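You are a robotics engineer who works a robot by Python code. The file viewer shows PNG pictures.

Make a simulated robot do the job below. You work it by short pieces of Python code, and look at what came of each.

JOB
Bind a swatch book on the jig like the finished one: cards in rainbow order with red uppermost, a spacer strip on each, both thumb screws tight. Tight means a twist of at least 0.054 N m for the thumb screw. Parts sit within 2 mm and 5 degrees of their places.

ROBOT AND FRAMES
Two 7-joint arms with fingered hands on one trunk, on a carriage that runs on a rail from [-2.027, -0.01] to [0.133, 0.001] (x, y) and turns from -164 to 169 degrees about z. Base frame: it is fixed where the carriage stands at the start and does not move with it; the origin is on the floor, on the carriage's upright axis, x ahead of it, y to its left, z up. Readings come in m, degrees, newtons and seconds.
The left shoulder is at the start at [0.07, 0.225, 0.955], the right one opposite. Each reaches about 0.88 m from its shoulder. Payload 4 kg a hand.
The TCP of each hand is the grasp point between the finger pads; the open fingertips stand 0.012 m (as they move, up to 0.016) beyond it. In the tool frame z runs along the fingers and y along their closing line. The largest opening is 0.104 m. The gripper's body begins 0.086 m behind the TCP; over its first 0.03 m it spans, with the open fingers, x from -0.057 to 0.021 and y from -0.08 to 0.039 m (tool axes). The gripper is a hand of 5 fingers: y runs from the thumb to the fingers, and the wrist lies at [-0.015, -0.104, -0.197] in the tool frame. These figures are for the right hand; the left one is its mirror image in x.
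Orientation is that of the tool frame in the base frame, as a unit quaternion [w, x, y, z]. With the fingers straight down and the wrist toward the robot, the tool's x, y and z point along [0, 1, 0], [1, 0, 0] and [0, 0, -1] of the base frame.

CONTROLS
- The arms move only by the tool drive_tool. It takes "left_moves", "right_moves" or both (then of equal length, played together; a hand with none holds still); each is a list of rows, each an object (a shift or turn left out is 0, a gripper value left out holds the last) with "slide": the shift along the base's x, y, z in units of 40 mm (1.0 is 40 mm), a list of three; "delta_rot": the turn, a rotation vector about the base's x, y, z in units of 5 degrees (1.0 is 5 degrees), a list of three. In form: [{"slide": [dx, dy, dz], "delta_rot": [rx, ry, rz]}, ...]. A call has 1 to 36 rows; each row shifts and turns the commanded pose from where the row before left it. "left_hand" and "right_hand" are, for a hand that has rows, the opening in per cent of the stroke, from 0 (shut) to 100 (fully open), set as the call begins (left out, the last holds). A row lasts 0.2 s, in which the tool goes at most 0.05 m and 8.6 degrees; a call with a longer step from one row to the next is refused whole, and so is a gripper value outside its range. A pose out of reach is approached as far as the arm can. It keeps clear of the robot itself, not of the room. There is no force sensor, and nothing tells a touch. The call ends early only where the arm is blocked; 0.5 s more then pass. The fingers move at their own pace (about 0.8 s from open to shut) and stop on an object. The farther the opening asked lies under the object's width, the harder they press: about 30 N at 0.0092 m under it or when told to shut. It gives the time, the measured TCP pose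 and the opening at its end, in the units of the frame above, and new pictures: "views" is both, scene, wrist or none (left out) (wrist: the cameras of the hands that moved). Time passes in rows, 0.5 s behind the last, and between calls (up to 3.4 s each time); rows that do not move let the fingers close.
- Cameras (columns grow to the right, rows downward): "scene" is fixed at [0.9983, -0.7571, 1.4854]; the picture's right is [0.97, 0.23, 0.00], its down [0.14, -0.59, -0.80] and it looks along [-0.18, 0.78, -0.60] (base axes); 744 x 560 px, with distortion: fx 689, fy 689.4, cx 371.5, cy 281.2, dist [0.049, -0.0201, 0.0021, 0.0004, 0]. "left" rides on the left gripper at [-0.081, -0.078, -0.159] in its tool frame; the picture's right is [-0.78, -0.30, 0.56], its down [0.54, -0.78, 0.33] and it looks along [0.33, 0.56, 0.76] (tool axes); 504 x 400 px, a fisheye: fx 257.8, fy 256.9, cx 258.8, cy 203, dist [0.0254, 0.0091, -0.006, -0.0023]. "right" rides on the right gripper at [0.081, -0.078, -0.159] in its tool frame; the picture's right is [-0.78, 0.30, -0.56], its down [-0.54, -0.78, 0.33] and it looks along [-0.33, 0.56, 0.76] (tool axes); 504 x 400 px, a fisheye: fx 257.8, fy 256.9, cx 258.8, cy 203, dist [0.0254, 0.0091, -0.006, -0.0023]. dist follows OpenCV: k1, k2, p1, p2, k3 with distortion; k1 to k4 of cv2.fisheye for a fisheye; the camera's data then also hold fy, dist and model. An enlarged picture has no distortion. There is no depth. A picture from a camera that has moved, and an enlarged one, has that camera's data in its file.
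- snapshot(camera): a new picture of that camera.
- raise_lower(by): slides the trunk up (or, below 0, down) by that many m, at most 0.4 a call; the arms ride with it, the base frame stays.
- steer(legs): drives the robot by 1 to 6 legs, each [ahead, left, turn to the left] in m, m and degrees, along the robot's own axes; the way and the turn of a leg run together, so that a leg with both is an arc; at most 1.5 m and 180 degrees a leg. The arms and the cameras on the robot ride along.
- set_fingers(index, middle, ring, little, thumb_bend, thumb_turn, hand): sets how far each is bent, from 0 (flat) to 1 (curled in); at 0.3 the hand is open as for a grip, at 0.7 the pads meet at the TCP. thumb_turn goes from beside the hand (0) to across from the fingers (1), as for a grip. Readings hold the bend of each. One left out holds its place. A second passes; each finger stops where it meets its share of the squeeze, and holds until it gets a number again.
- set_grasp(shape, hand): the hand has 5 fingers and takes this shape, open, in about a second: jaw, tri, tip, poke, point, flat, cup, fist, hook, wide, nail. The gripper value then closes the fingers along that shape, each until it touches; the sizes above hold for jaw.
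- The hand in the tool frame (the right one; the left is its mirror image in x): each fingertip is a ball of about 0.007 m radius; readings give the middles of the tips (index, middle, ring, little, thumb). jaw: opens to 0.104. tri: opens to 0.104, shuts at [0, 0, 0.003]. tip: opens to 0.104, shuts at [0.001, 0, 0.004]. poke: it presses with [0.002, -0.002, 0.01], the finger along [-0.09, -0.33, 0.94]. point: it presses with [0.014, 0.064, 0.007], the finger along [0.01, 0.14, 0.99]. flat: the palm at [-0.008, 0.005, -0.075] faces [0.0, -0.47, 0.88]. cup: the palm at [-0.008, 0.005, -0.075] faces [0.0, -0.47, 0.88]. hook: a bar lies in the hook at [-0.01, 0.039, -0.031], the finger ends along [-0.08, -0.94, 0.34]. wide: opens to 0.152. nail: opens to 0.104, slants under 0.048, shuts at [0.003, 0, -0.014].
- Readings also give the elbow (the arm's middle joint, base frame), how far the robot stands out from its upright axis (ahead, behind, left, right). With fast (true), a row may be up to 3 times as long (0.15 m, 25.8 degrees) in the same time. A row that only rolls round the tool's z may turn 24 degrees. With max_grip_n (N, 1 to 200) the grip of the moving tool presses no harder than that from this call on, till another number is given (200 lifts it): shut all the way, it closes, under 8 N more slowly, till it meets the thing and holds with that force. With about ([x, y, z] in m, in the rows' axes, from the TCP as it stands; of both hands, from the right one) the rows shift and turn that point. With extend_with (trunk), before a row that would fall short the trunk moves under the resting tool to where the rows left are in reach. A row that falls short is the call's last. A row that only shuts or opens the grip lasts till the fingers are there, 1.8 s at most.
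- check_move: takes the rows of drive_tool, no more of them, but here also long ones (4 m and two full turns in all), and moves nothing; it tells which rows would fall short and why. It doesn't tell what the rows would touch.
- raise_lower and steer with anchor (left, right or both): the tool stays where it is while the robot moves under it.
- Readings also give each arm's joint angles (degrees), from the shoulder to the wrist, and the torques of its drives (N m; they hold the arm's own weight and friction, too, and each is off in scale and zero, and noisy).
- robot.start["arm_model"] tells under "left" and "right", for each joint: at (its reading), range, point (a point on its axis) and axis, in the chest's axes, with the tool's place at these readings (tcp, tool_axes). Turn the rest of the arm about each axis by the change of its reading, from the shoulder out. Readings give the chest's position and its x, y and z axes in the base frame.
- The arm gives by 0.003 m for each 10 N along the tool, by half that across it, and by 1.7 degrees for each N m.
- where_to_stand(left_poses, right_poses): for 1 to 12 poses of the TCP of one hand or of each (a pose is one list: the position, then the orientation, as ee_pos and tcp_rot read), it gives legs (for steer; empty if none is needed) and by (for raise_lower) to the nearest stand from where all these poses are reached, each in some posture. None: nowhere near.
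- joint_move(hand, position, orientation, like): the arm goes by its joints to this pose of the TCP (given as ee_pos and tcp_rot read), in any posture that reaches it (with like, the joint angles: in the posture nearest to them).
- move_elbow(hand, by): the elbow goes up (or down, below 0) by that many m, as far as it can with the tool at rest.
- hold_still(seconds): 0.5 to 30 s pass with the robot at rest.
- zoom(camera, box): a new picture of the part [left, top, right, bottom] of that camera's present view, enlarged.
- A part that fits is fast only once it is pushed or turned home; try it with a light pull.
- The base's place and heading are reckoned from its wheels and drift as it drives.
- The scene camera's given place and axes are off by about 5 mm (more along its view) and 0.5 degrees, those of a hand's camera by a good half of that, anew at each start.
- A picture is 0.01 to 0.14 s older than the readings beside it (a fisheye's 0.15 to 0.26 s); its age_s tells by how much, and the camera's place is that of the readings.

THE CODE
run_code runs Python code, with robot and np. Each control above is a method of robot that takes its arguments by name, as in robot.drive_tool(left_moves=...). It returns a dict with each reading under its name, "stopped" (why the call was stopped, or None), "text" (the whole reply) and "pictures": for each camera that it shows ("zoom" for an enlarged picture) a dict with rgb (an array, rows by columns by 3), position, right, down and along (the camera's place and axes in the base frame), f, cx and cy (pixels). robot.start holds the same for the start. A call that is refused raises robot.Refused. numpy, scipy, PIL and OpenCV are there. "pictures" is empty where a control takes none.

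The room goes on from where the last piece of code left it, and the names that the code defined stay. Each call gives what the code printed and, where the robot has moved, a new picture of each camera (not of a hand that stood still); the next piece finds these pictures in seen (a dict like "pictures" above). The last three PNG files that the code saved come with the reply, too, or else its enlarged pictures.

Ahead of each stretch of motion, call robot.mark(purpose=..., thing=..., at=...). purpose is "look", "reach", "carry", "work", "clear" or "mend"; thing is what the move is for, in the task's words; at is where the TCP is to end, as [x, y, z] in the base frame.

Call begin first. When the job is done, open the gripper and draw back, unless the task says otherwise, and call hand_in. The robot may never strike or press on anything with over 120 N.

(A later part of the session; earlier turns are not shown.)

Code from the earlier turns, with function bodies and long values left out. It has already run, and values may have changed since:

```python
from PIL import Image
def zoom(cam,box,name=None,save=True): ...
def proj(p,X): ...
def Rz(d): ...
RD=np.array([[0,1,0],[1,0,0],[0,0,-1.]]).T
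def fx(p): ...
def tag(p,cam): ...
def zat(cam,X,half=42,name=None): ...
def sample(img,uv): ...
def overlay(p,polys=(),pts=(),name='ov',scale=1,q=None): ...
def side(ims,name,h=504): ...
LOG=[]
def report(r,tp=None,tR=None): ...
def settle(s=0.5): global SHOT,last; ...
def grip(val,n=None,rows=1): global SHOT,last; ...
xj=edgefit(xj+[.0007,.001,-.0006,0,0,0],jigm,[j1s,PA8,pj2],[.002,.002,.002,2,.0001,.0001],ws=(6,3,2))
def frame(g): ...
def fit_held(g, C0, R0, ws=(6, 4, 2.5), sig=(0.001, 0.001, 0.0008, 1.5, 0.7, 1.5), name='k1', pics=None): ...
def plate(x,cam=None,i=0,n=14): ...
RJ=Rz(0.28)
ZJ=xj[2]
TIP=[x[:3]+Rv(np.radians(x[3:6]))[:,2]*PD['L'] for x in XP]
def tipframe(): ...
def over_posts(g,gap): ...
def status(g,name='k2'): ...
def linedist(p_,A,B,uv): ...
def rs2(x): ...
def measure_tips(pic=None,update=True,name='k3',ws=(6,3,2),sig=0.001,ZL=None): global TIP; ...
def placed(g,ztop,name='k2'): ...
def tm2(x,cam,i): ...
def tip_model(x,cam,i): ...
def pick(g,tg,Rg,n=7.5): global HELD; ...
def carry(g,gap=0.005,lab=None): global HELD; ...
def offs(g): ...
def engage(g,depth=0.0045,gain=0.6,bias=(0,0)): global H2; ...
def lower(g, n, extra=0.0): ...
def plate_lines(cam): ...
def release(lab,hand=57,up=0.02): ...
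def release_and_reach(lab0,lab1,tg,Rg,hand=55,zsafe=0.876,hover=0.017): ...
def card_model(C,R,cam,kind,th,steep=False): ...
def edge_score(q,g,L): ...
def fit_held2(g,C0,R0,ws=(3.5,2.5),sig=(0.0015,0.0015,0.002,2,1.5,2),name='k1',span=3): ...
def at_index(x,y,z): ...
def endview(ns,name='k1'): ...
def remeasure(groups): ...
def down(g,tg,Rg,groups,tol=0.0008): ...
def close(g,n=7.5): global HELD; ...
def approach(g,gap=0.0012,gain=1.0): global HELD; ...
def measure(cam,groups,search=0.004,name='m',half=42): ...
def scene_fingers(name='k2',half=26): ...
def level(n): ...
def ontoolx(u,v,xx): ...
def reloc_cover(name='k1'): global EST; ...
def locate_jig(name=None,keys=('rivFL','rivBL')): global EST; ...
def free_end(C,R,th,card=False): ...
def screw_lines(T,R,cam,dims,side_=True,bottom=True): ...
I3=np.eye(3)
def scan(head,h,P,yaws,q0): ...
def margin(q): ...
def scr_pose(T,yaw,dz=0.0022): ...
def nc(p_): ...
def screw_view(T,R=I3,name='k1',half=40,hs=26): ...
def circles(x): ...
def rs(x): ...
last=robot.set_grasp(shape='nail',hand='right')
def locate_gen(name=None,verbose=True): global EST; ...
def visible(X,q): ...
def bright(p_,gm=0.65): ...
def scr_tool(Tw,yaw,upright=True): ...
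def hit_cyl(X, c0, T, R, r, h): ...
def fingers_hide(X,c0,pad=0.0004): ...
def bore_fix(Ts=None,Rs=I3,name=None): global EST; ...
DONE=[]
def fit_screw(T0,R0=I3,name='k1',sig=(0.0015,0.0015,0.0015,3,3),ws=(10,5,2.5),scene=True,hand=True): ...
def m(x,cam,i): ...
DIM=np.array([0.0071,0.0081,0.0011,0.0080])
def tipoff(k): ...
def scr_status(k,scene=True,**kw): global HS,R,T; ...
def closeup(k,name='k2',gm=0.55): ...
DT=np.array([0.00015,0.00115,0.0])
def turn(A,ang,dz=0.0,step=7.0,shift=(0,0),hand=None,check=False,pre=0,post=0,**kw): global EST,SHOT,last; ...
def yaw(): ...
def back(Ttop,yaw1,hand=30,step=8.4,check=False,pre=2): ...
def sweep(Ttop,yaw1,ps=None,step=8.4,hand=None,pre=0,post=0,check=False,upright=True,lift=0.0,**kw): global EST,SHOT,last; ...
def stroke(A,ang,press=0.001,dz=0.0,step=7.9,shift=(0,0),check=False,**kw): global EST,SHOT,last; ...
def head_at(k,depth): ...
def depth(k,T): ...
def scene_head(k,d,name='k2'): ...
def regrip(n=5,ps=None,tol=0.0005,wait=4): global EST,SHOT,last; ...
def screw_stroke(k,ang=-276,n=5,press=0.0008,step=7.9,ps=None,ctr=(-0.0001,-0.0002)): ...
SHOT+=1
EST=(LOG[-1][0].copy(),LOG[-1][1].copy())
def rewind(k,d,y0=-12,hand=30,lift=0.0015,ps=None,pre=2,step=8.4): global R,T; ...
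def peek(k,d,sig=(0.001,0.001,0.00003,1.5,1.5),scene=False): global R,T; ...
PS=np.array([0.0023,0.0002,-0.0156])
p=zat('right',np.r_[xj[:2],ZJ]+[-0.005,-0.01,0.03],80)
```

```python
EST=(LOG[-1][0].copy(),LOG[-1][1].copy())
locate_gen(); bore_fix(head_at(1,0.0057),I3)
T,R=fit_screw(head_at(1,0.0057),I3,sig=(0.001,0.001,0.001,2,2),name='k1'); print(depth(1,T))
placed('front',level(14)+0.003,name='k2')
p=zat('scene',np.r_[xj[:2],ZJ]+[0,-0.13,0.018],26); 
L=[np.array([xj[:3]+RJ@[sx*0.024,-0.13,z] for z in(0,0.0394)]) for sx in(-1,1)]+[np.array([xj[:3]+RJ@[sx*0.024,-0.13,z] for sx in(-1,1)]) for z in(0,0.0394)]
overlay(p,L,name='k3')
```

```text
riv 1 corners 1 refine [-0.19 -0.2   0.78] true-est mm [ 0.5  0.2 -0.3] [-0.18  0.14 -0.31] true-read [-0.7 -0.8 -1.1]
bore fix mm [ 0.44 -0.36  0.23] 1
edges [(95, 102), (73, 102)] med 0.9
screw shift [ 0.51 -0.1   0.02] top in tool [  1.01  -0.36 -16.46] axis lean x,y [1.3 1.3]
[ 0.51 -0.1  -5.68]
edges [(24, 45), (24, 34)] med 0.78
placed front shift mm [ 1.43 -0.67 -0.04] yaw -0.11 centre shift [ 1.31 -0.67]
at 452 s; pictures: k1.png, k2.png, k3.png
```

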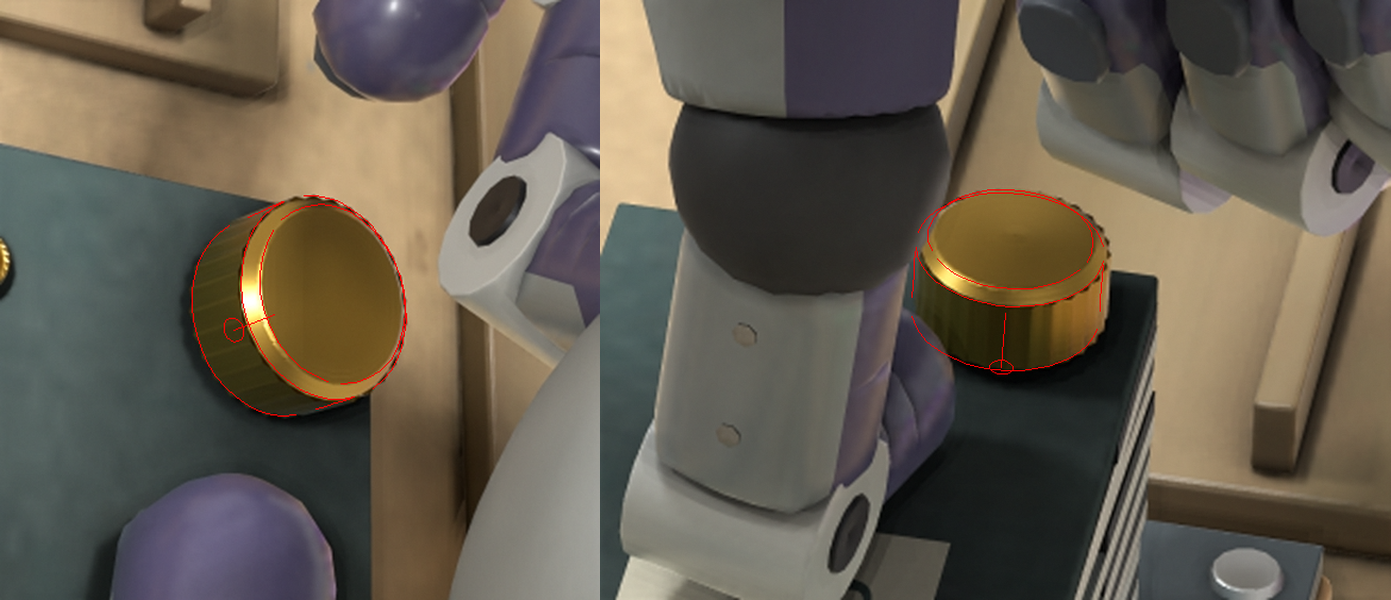

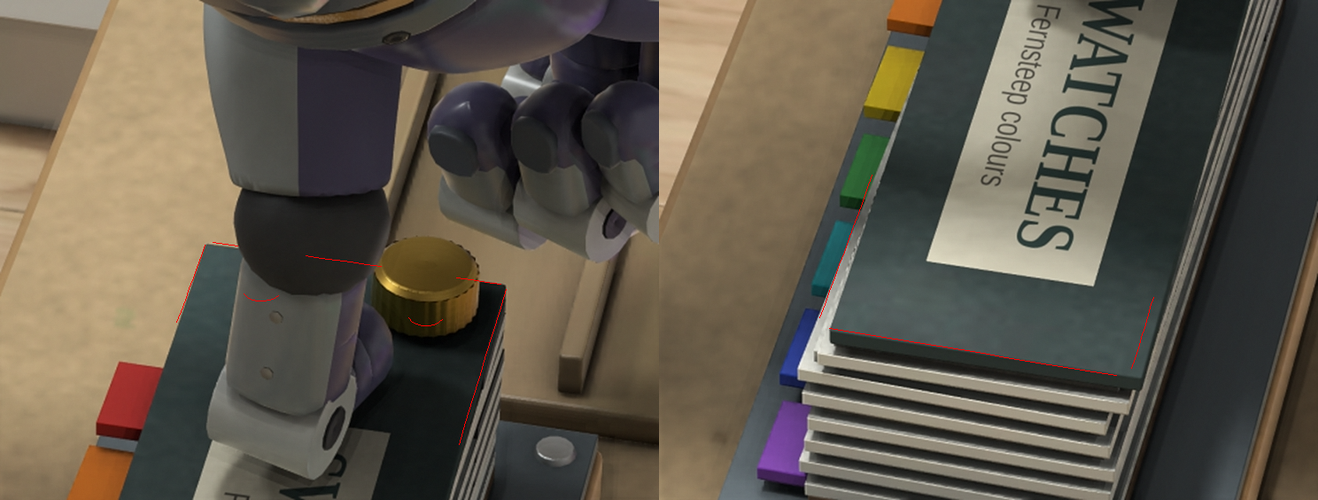

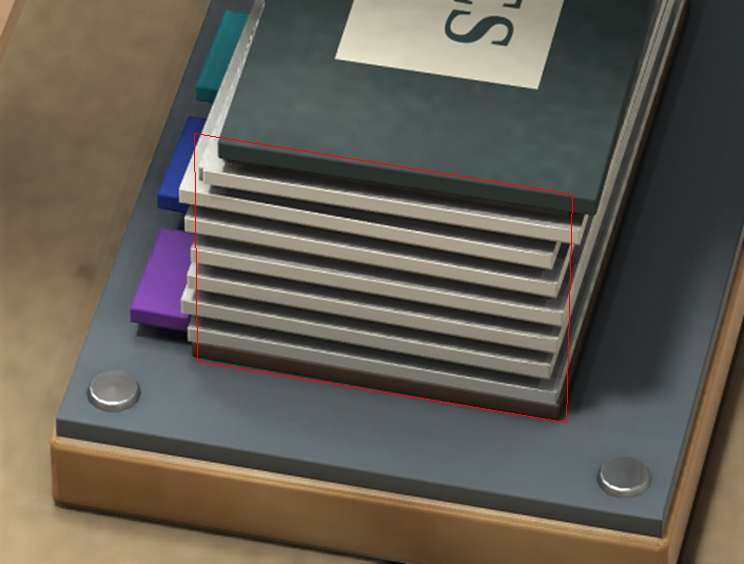

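```python
T,R=fit_screw(head_at(1,0.0057)+[0.0011,0,0],I3,hand=False,sig=(0.001,0.0003,0.0003,2,2),name=None); print(depth(1,T))
Tsc=T.copy()
T2,R2=fit_screw(T,I3,scene=False,sig=(0.001,0.001,0.0003,2,2),name=None); print(depth(1,T2))
EST=(EST[0]+0.7*(Tsc-T2),EST[1])
PS=np.array([0.0023,0.0002,-0.0160])
tg=Tsc.copy()
robot.mark(purpose="reach",thing="thumb screw",at=(tg+Rz(-228)@RD@(DT-PS)).round(4).tolist())
sweep(tg,-228,lift=0.001,hand=28)
settle()
locate_gen(); bore_fix(tg,I3)
T,R=fit_screw(tg,I3,sig=(0.001,0.001,0.001,2,2),name='k1'); print(depth(1,T))
```

```text
edges [(96, 102)] med 0.7
screw shift [-0.18  0.08  0.13] top in tool [  0.68  -0.06 -16.57] axis lean x,y [0.7 0.5]
[ 0.92  0.08 -5.57]
edges [(95, 102)] med 0.71
screw shift [-0.46 -0.18 -0.19] top in tool [  1.05  -0.38 -16.38] axis lean x,y [ 2.2 -0.6]
[ 0.47 -0.1  -5.76]
ang 60.4 shift [ 1.14 -0.89  0.43] tilt fix [-0.23 -0.02  0.  ] end [0.8604 0.0337 0.8478]
t453.9 pos [0.8608 0.034  0.8507] err mm [-0.5  1.   2.9] deg [ 0.36  0.02 -0.16] w 0.0292 stopped None 
 q [2.6, 109.4, -56.5, 63.7, -6.2, 77.1, 52.5] chest z 1.1062 tips [0.002, 0.0223, -0.0139] [0.0019, -0.0233, -0.0135]
riv 1 corners 2 refine [0.16 0.21 0.38] true-est mm [-0.5  0.6  1.7] [0.26 0.01 0.12] true-read [ 0.1 -0.4 -1. ]
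bore fix mm [-0.04  0.47  0.26] 1
edges [(82, 102), (89, 102)] med 0.84
screw shift [-0.24  0.33 -0.25] top in tool [  1.98   0.23 -14.32] axis lean x,y [0.6 0.4]
[ 0.68  0.41 -5.82]
at 454 s; pictures: scene, right, k1.png
```

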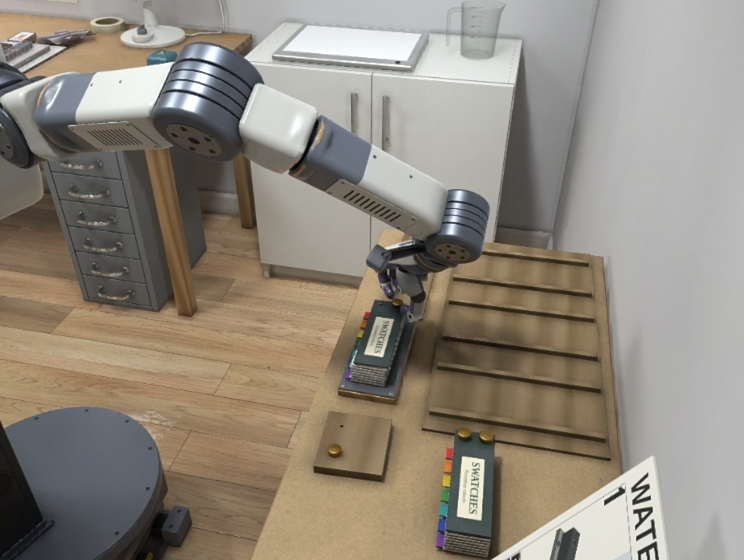

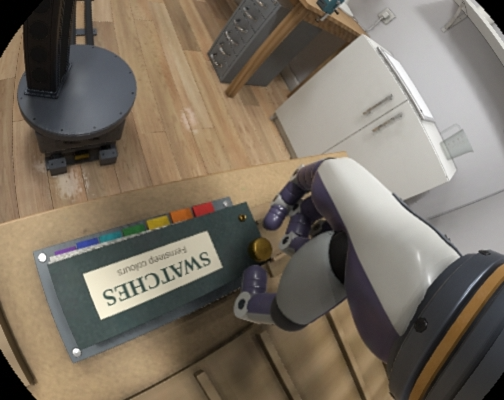

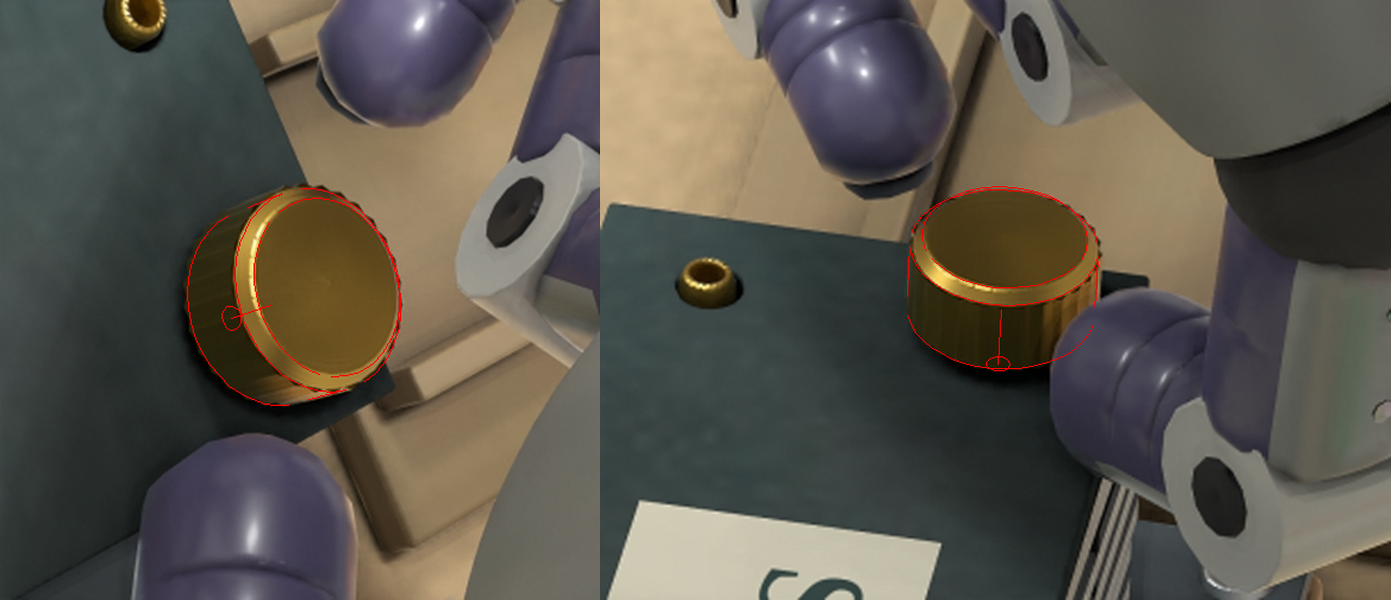

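```python
def unwrap(cam,T,R=I3,p=None,half=None):
    p=p or zat(cam,T-[0,0,0.003],half or (14 if cam=='scene' else 18)); q=fx(p)
    d=q['position']-T; a0=np.degrees(np.arctan2(d[1],d[0]))
    A=np.arange(round(a0)-80,round(a0)+80,0.25); zs=np.linspace(0.0002,0.0082,64)
    rr=np.minimum(DIM[1],DIM[0]+zs/DIM[2]*(DIM[1]-DIM[0]))
    X=T+np.stack([rr[:,None]*np.cos(np.radians(A)),rr[:,None]*np.sin(np.radians(A)),-zs[:,None]+0*A],-1).reshape(-1,3)@R.T
    uv=proj(q,X); g=np.sqrt(p['rgb'].astype(float)).mean(2)
    return A,sample(g,uv).reshape(len(zs),-1)
def knurl(A,U,show=None):
    from scipy.ndimage import gaussian_filter1d
    s=U[14:52].mean(0); hp=s-gaussian_filter1d(s,24); hp=hp/np.sqrt(gaussian_filter1d(hp**2,40)+1e-3)
    w=np.hanning(len(A)); Ns=np.arange(16,80,1.0); F=np.array([(hp*w*np.exp(-1j*n*np.radians(A))).sum() for n in Ns])/w.sum()
    j=np.argsort(-abs(F))[:4]; return Ns[j],abs(F[j]).round(2),hp
def strip(U):
    from scipy.ndimage import gaussian_filter1d
    V=U-gaussian_filter1d(U,24,axis=1); return Image.fromarray(np.clip(128+V*200,0,255).astype(np.uint8)).resize((U.shape[1]*2,128))
KN=[]
def rec(T,R=I3,cams=('scene','right')):
    out={c:unwrap(c,T,R) for c in cams}; out['yaw']=yaw(); KN.append(out)
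    for c in cams: print(c,out[c][0][0],knurl(*out[c])[:2])
    ims=[strip(k_[c][1]) for c in cams for k_ in KN[-3:] if c in k_]
    im=Image.new('L',(ims[0].width,132*len(ims)))
    for i,a in enumerate(ims): im.paste(a,(0,132*i))
    im.save('k3.png')
rec(T,R)
```

```text
scene -160.0 (array([30., 31., 25., 26.]), array([0.32, 0.31, 0.29, 0.27]))
right -174.0 (array([25., 26., 24., 27.]), array([0.41, 0.38, 0.33, 0.27]))
at 454 s; pictures: k3.png
```

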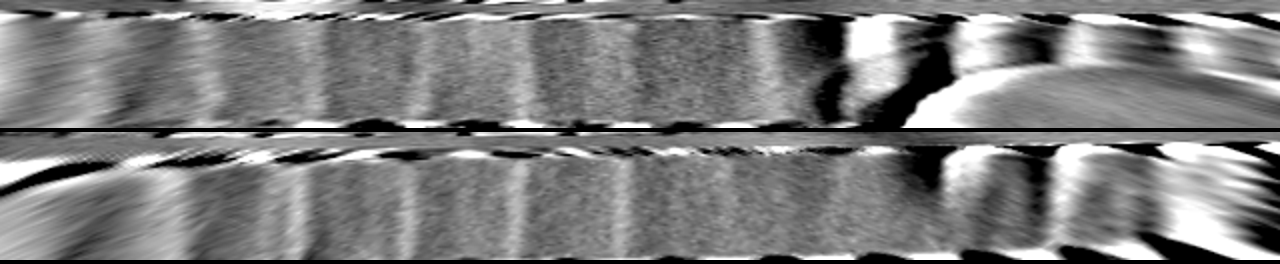

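```python
PS=np.array([0.0023,0.0002,-0.0162])
robot.mark(purpose="work",thing="thumb screw",at=(T+Rz(-250)@RD@(DT-PS)).round(4).tolist())
regrip(5)
grip(0,15)
settle()
locate_gen(); bore_fix(T,I3)
T,R=fit_screw(T,I3,sig=(0.001,0.001,0.001,2,2),name='k1'); print(depth(1,T)); print(last['right_fingertips'],last['right_width'],last['right_joint torques'])
rec(T,R)
```

```text
regrip shift [ 0.22  0.24 -1.88]
t455.8 pos [0.8607 0.0347 0.846 ] err mm [-0.3  1.3 -1.4] deg [ 0.17  0.16 -0.29] w 0.0075 stopped None 
 q [2.5, 109.2, -56.5, 63.7, -6.3, 76.9, 52.5] chest z 1.1062 tips [0.0034, 0.0089, -0.0141] [0.003, -0.0129, -0.0164]
t456.7 pos [0.8607 0.0347 0.8463] err mm [-0.3  1.3 -1.1] deg [ 0.17  0.16 -0.29] w 0.0041 stopped None 
 q [2.5, 109.2, -56.5, 63.6, -6.3, 77.0, 52.5] chest z 1.1062 tips [0.0058, 0.0068, -0.0135] [0.0022, -0.0109, -0.016]
riv 1 corners 2 refine [ 0.26  0.08 -0.42] true-est mm [-0.5  0.3  0.4] [-0.01  0.04 -0.07] true-read [-0.  -0.9  1.4]
bore fix mm [-0.68 -0.18  0.18] 1
edges [(32, 102), (21, 102)] med 0.75
screw shift [-0.5   0.35 -1.11] top in tool [  2.94   0.56 -14.9 ] axis lean x,y [-1.1  0.3]
[ 0.19  0.75 -6.93]
[[0.0059, 0.0062, -0.0135], [-0.0096, -0.0018, -0.0575], [-0.0247, -0.0043, -0.0662], [-0.0362, -0.0059, -0.0698], [0.0022, -0.0109, -0.016]] 0.0037 [4.03, 25.71, 3.12, -2.85, 0.65, 0.73, 0.2]
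scene -160.0 (array([18., 17., 19., 28.]), array([0.33, 0.3 , 0.29, 0.27]))
right -174.0 (array([28., 27., 29., 21.]), array([0.29, 0.28, 0.25, 0.22]))
at 458 s; pictures: scene, right, k1.png, k3.png
```

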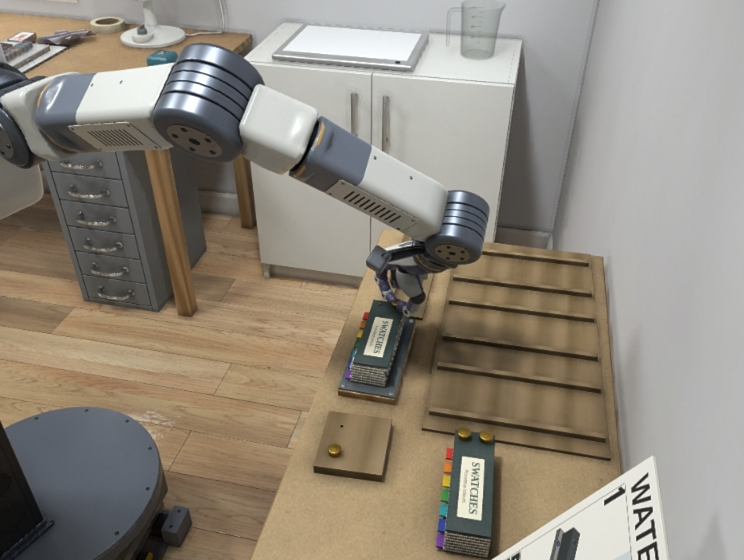

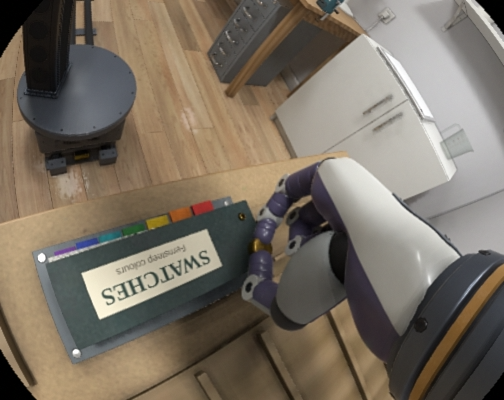

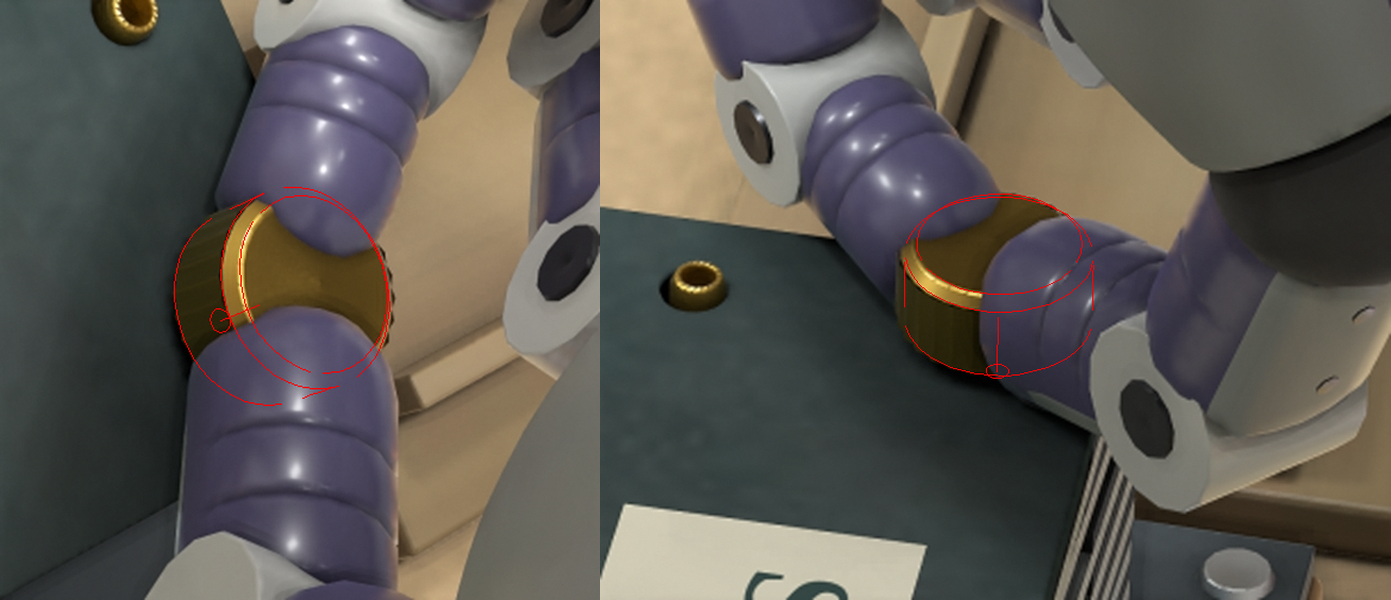

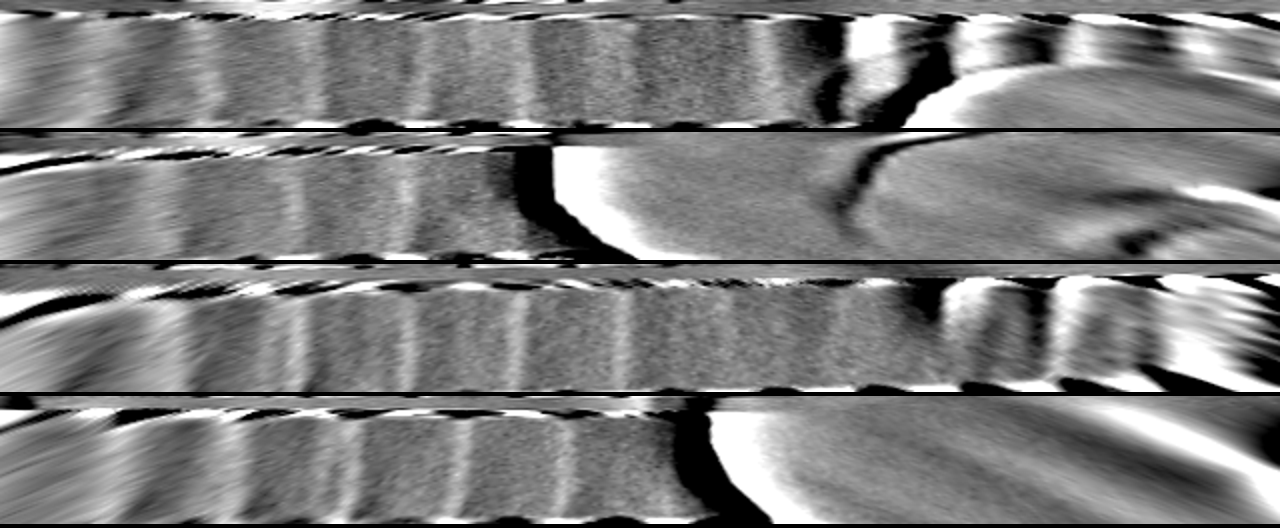

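```python
def refit(T0,name='k1'):
    global T,R
    locate_gen(); bore_fix(T0,I3)
    T,R=fit_screw(T0,I3,sig=(0.001,0.001,0.0001,2,2),name=name,ws=(14,8,4,2.5)); print(depth(1 if 1 not in DONE else 0,T),last['right_fingertips'][0],last['right_fingertips'][4],last['right_width'],last['right_joint torques'])
T,R=fit_screw(head_at(1,0.0058),I3,sig=(0.001,0.001,0.0001,2,2),name=None,ws=(14,8,4,2.5)); print(depth(1,T))
KN.pop(); rec(T,R)
stroke(T,-8,press=0,step=4)
settle()
refit(head_at(1,0.0058)); rec(T,R)
```

```text
edges [(30, 102), (22, 102)] med 0.71
screw shift [ 0.05 -0.15 -0.13] top in tool [  3.64  -0.01 -15.9 ] axis lean x,y [-2.  -1.1]
[ 0.05 -0.15 -5.93]
scene -160.0 (array([18., 17., 19., 28.]), array([0.31, 0.3 , 0.28, 0.27]))
right -174.0 (array([28., 27., 29., 26.]), array([0.3 , 0.28, 0.26, 0.22]))
t458.4 pos [0.8602 0.0349 0.8469] err mm [-1.4  1.4 -0.7] deg [ 0.19  0.13 -0.33] w 0.0038 stopped None 
 q [4.4, 111.2, -61.1, 66.7, -1.1, 72.0, 55.7] chest z 1.1062 tips [0.0057, 0.007, -0.0146] [0.0022, -0.0109, -0.016]
riv 2 corners 3 refine [0.05 0.1  0.08] true-est mm [ 0.5 -1.  -0.6] [ 0.03  0.14 -0.11] true-read [ 1.6 -2.7  0.1]
bore fix mm [ 0.14 -0.55  0.11] 1
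edges [(35, 102), (31, 102)] med 0.54
screw shift [ 0.78 -0.56 -0.05] top in tool [  3.34  -0.17 -16.69] axis lean x,y [ 0.7 -0.2]
[ 0.78 -0.56 -5.85] [0.0057, 0.007, -0.0146] [0.0022, -0.0109, -0.016] 0.0038 [2.75, 25.86, 2.94, -3.47, 0.58, 0.56, 0.22]
scene -160.0 (array([18., 19., 24., 20.]), array([0.31, 0.3 , 0.26, 0.25]))
right -182.0 (array([25., 26., 24., 27.]), array([0.29, 0.29, 0.26, 0.24]))
at 459 s; pictures: scene, right, k1.png, k3.png
```

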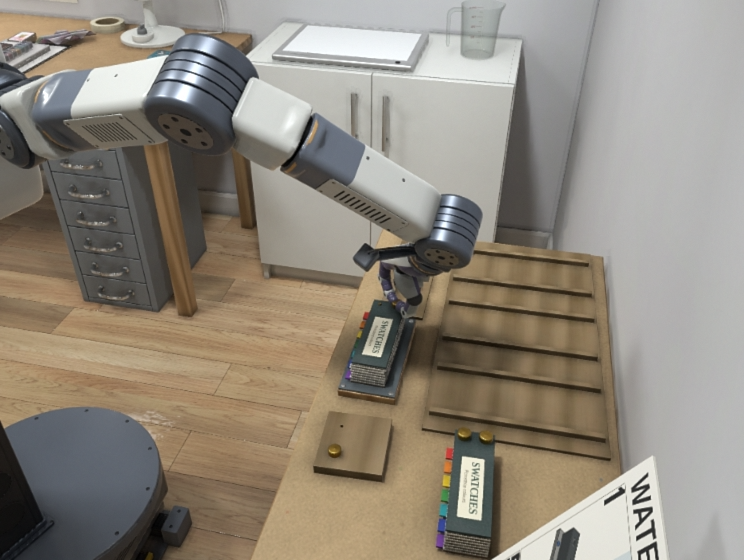

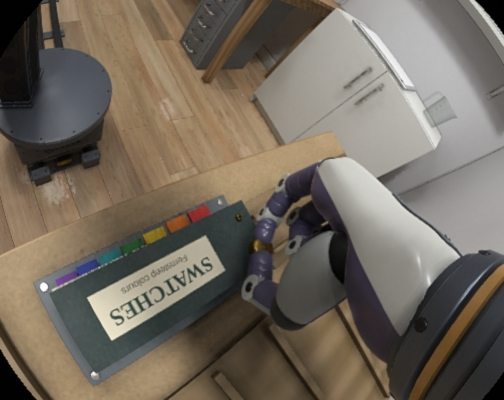

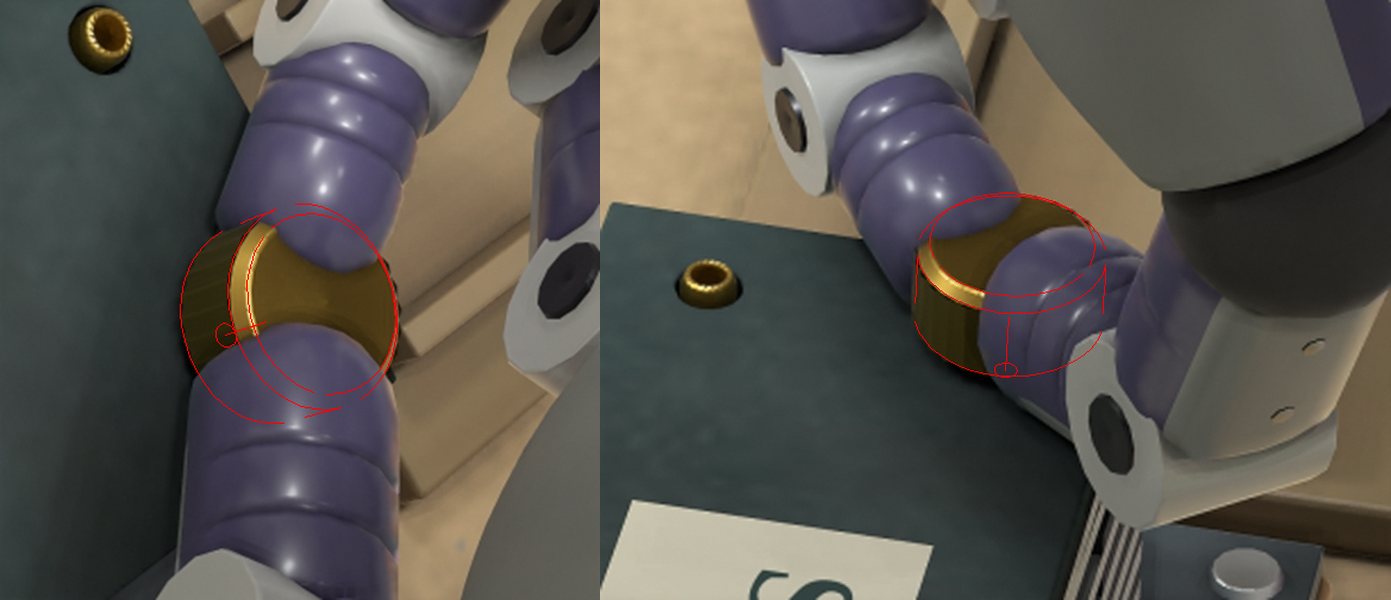

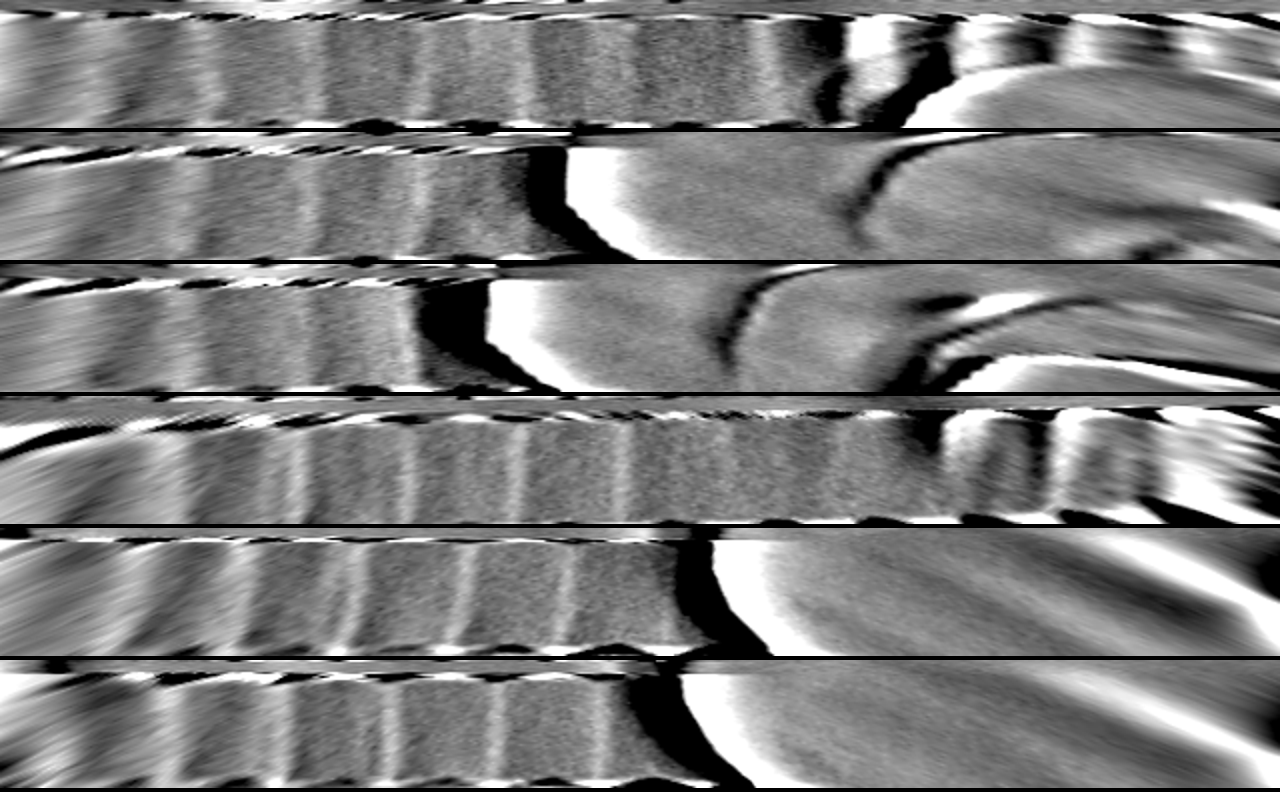

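```python
BOXT=head_at(1,0.0058)
def raw(k=1):
    a=zat('scene',head_at(k,0.0058)-[0,0,0.004],11)
    b=tag(zoom('right',[240,224,284,268]),'right')
    return a,b
def showraw(lst,name='k2'):
    ims=[bright(x,0.6) for pr in lst for x in pr]
    w=sum(int(i.width*420/i.height) for i in ims[:2]); im=Image.new('RGB',(w,420*len(lst)))
    for j in range(len(lst)):
        x=0
        for i in ims[2*j:2*j+2]:
            i=i.resize((int(i.width*420/i.height),420),Image.LANCZOS); im.paste(i,(x,420*j)); x+=i.width
    im.save(name+'.png')
r0=raw()
def twist(A,ang,n=1,shift=(0,0),dz=0.0,check=False,**kw):
    global EST,last,SHOT
    p0,R0=EST; pr0=p0+R0@DT; A=np.r_[A[:2],0]; sh=np.r_[shift[0],shift[1],dz]; ts=np.linspace(0,1,n+1)
    P_=[A+Rz(ang*t)@(pr0-A)+sh*t for t in ts]
    rows=[dict(slide=((P_[i+1]-P_[i])/0.04).tolist(),delta_rot=[0,0,float(ang/n/5)]) for i in range(n)]
    if check: print(robot.check_move(right_moves=rows)['text'].split('\n')[0]); return
    last=robot.drive_tool(right_moves=rows,fast=True,**kw); SHOT+=1
    R1=Rz(ang)@R0; EST=(P_[-1]-R1@DT,R1); LOG.append((EST[0],R1,last)); report(last,*EST); print('tq',last['right_joint torques'])
twist(T,-24,shift=(-0.0006,0.0004),check=True)
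twist(T,-24,shift=(-0.0006,0.0004))
r1=raw()
showraw([r0,r1])
```

```text
every row is in reach
t459.7 pos [0.86   0.0354 0.8467] err mm [-2.   3.2 -0.1] deg [ 0.25  0.15 -0.18] w 0.0038 stopped None 
 q [8.7, 117.3, -70.7, 78.2, 12.2, 54.7, 65.2] chest z 1.1062 tips [0.0064, 0.0064, -0.0139] [0.0022, -0.0109, -0.016]
tq [2.8, 24.35, 2.63, -2.62, 0.69, 0.45, 0.18]
at 460 s; pictures: scene, right, k2.png
```

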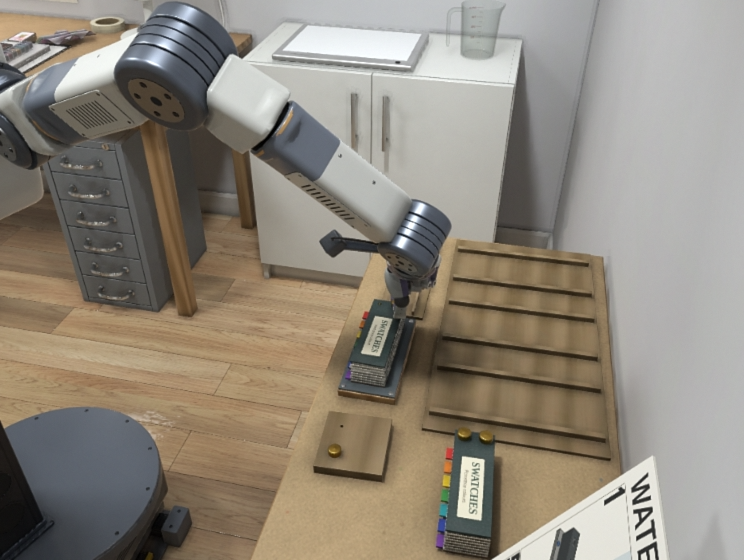

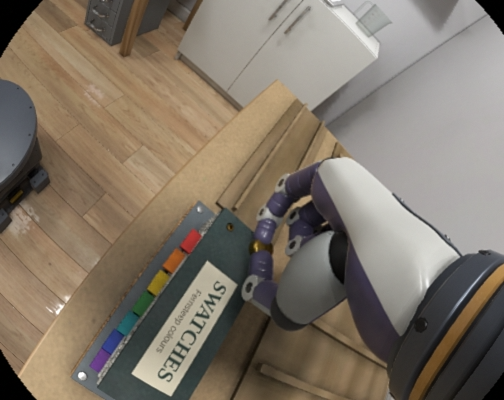

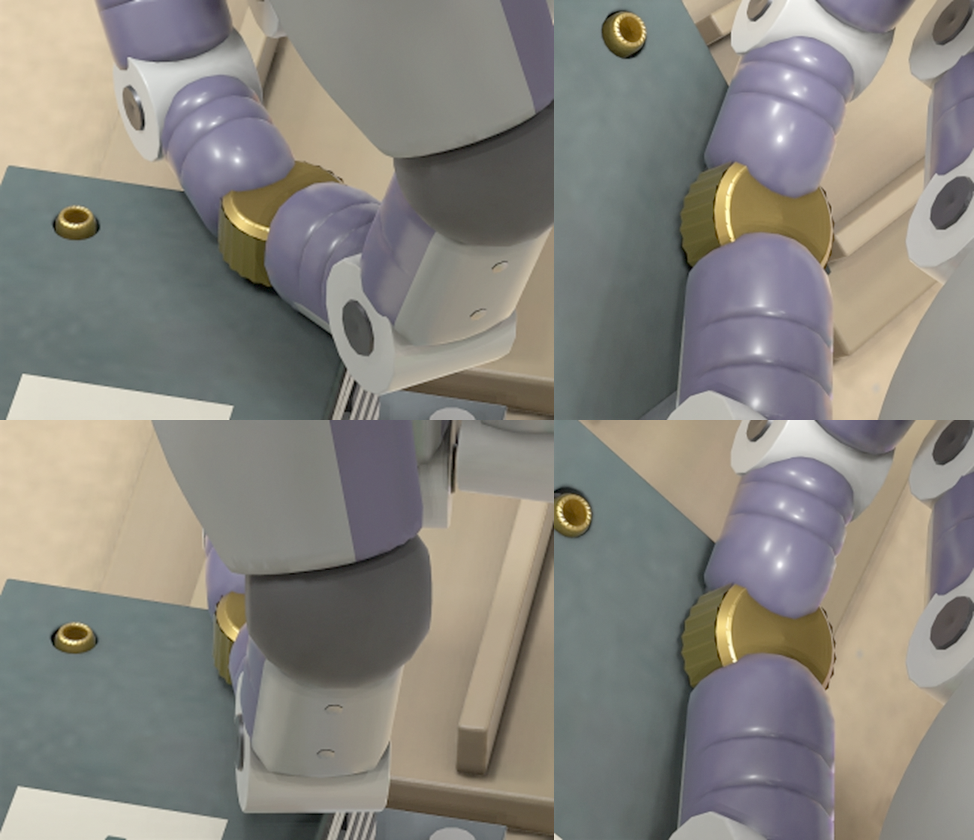

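```python
def crop(p,box=(130,200,300,380),s=4):
    a=np.array(bright(p,0.45).crop(box)).astype(float); return Image.fromarray(np.clip((a-a.mean())*2.2+128,0,255).astype(np.uint8)).resize(((box[2]-box[0])*s,(box[3]-box[1])*s),Image.BICUBIC)
print(r0[1]['rgb'].shape)
side([crop(r0[1],(140,180,310,360)),crop(r1[1],(140,180,310,360))],'k1',h=720)
```

```text
(504, 504, 3)
at 460 s; pictures: k1.png
```

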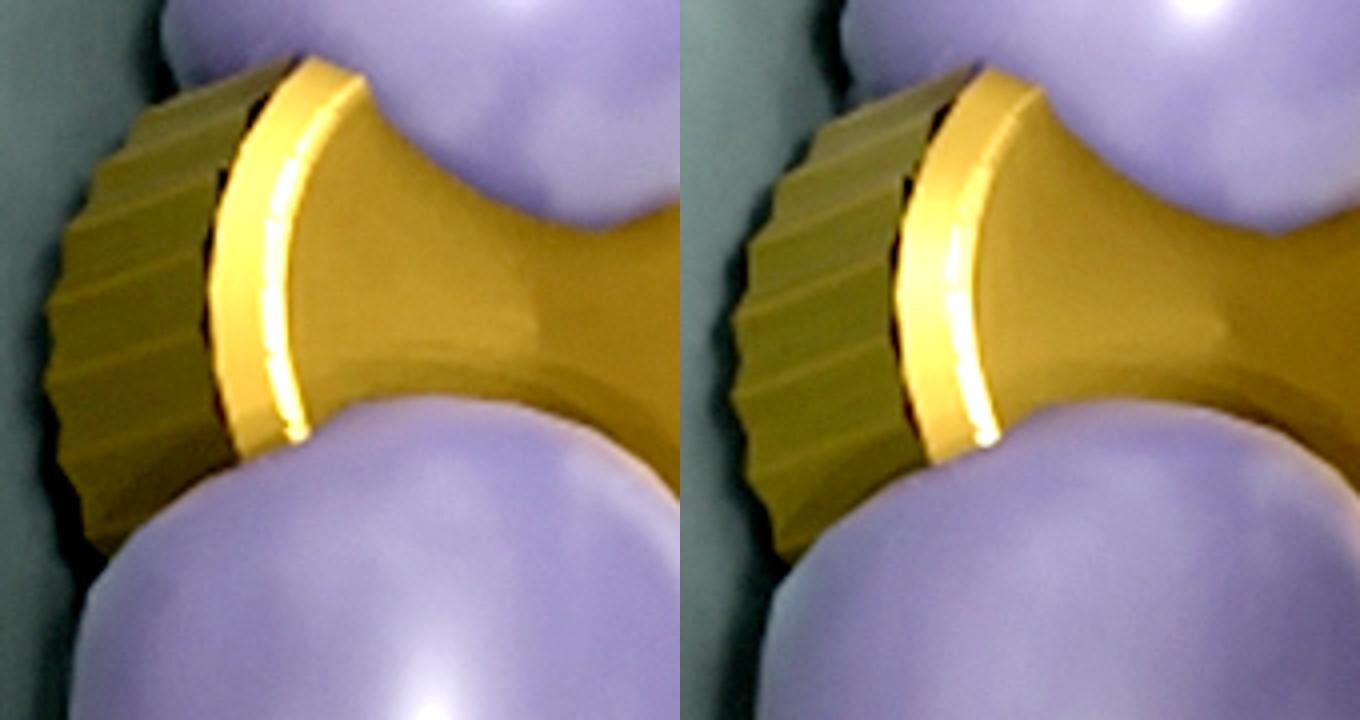

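```python
settle()
r0=raw()
locate_gen()
A=EST[0]+EST[1]@np.array([0.0035,0.0,-0.016]); print('head by hand',depth(1,A))
twist(A,-20,shift=np.clip(TIP[1][:2]-A[:2],-0.0008,0.0008)*0.7)
settle()
r1=raw()
showraw([r0,r1])
side([crop(r0[1],(140,180,310,360)),crop(r1[1],(140,180,310,360))],'k1',h=720)
print(last['right_fingertips'],last['right_width'])
```

```text
riv 2 corners 2 refine [-0.13  0.03  0.37] true-est mm [-0.2 -0.4 -0.3] [ 0.04  0.03 -0.02] true-read [ 1.2 -3.1 -0.1]
head by hand [-0.16 -0.45 -6.83]
t461.5 pos [0.8612 0.0322 0.8467] err mm [-0.7  1.3  0.2] deg [ 0.1   0.04 -0.02] w 0.0036 stopped None 
 q [11.4, 121.9, -75.1, 88.0, 21.8, 39.2, 72.0] chest z 1.1062 tips [0.0064, 0.0064, -0.0139] [0.0003, -0.0113, -0.0164]
tq [2.34, 24.49, 2.89, -3.26, 0.6, 0.5, 0.13]
[[0.0064, 0.0064, -0.0139], [-0.0096, -0.0018, -0.0575], [-0.0249, -0.0042, -0.0647], [-0.0358, -0.0051, -0.0702], [0.0003, -0.0113, -0.0164]] 0.0036
at 462 s; pictures: scene, right, k2.png, k1.png
```

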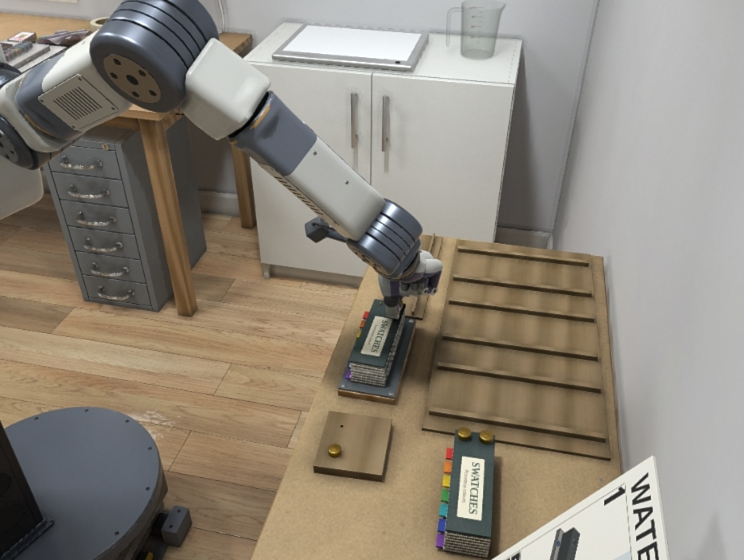

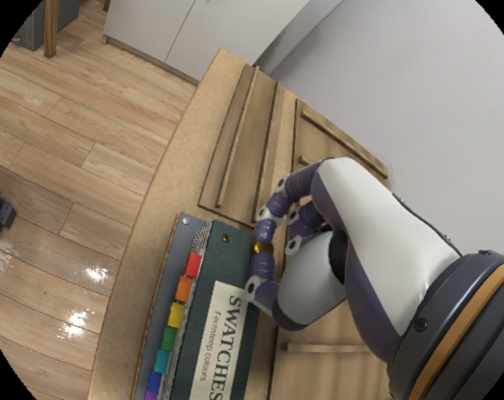

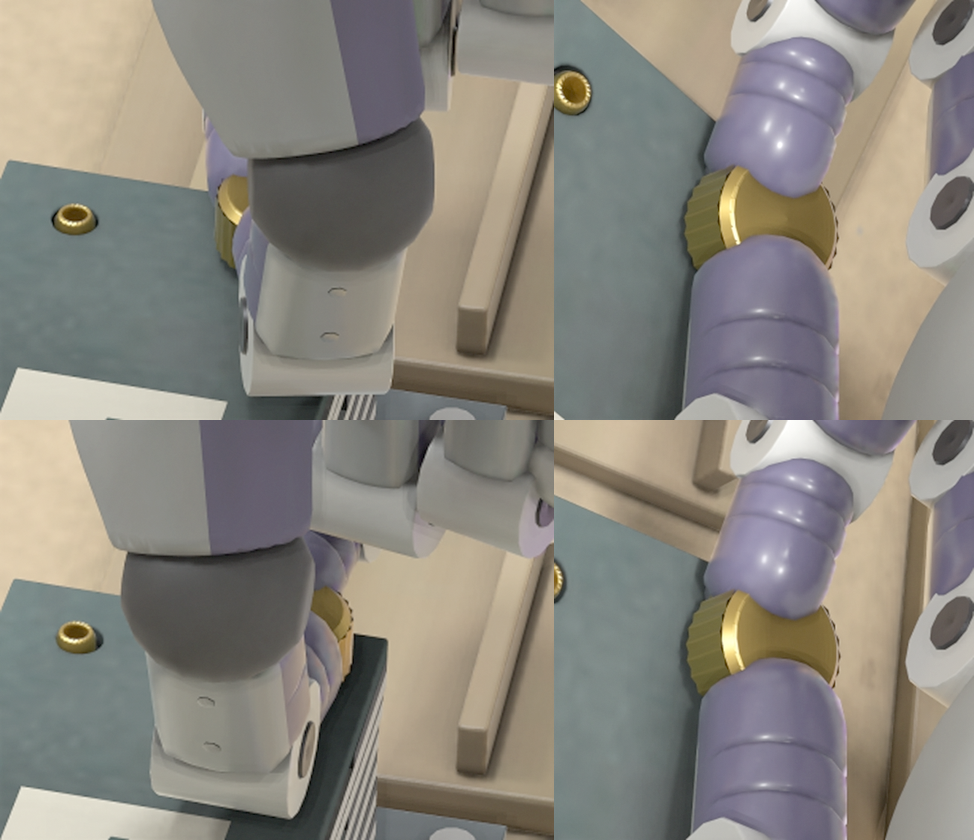

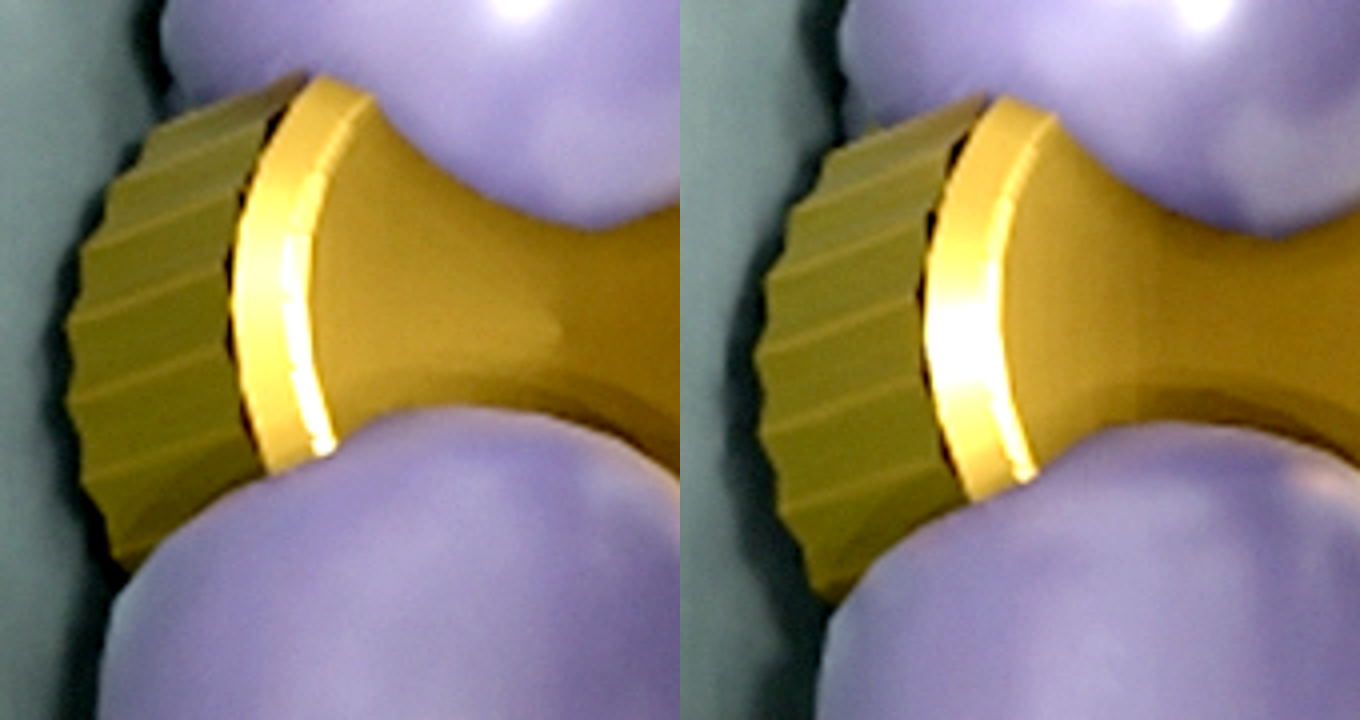

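```python
robot.mark(purpose="clear",thing="thumb screw",at=(EST[0]+EST[1]@DT).round(4).tolist())
grip(32)
settle()
r2=raw()
locate_gen(); bore_fix(head_at(1,0.0058),I3)
T,R=fit_screw(head_at(1,0.0058),I3,sig=(0.001,0.001,0.001,2,2),name='k1',ws=(14,8,4,2.5)); print(depth(1,T))
rec(T,R)
showraw([r1,r2])
```

```text
t463.6 pos [0.8616 0.0321 0.8472] err mm [-0.3  1.2  0.7] deg [ 0.09 -0.07  0.33] w 0.0336 stopped None 
 q [11.3, 121.9, -74.9, 87.9, 21.7, 39.4, 71.9] chest z 1.1062 tips [0.0015, 0.0242, -0.0145] [0.0017, -0.025, -0.015]
riv 1 corners 1 refine [-0.12 -0.21  0.71] true-est mm [ 0.   0.7 -0.5] [-0.08  0.06  0.29] true-read [ 0.4 -0.5 -1.1]
bore fix mm [-0.39 -0.03  0.16] 1
edges [(94, 102), (43, 102)] med 0.76
screw shift [-0.17 -0.45  0.58] top in tool [  3.85  -1.16 -18.31] axis lean x,y [0.5 0.6]
[-0.17 -0.45 -5.22]
scene -160.0 (array([20., 19., 21., 18.]), array([0.33, 0.31, 0.3 , 0.24]))
right -226.0 (array([27., 28., 26., 29.]), array([0.45, 0.43, 0.36, 0.35]))
at 464 s; pictures: scene, right, k1.png, k3.png, k2.png
```

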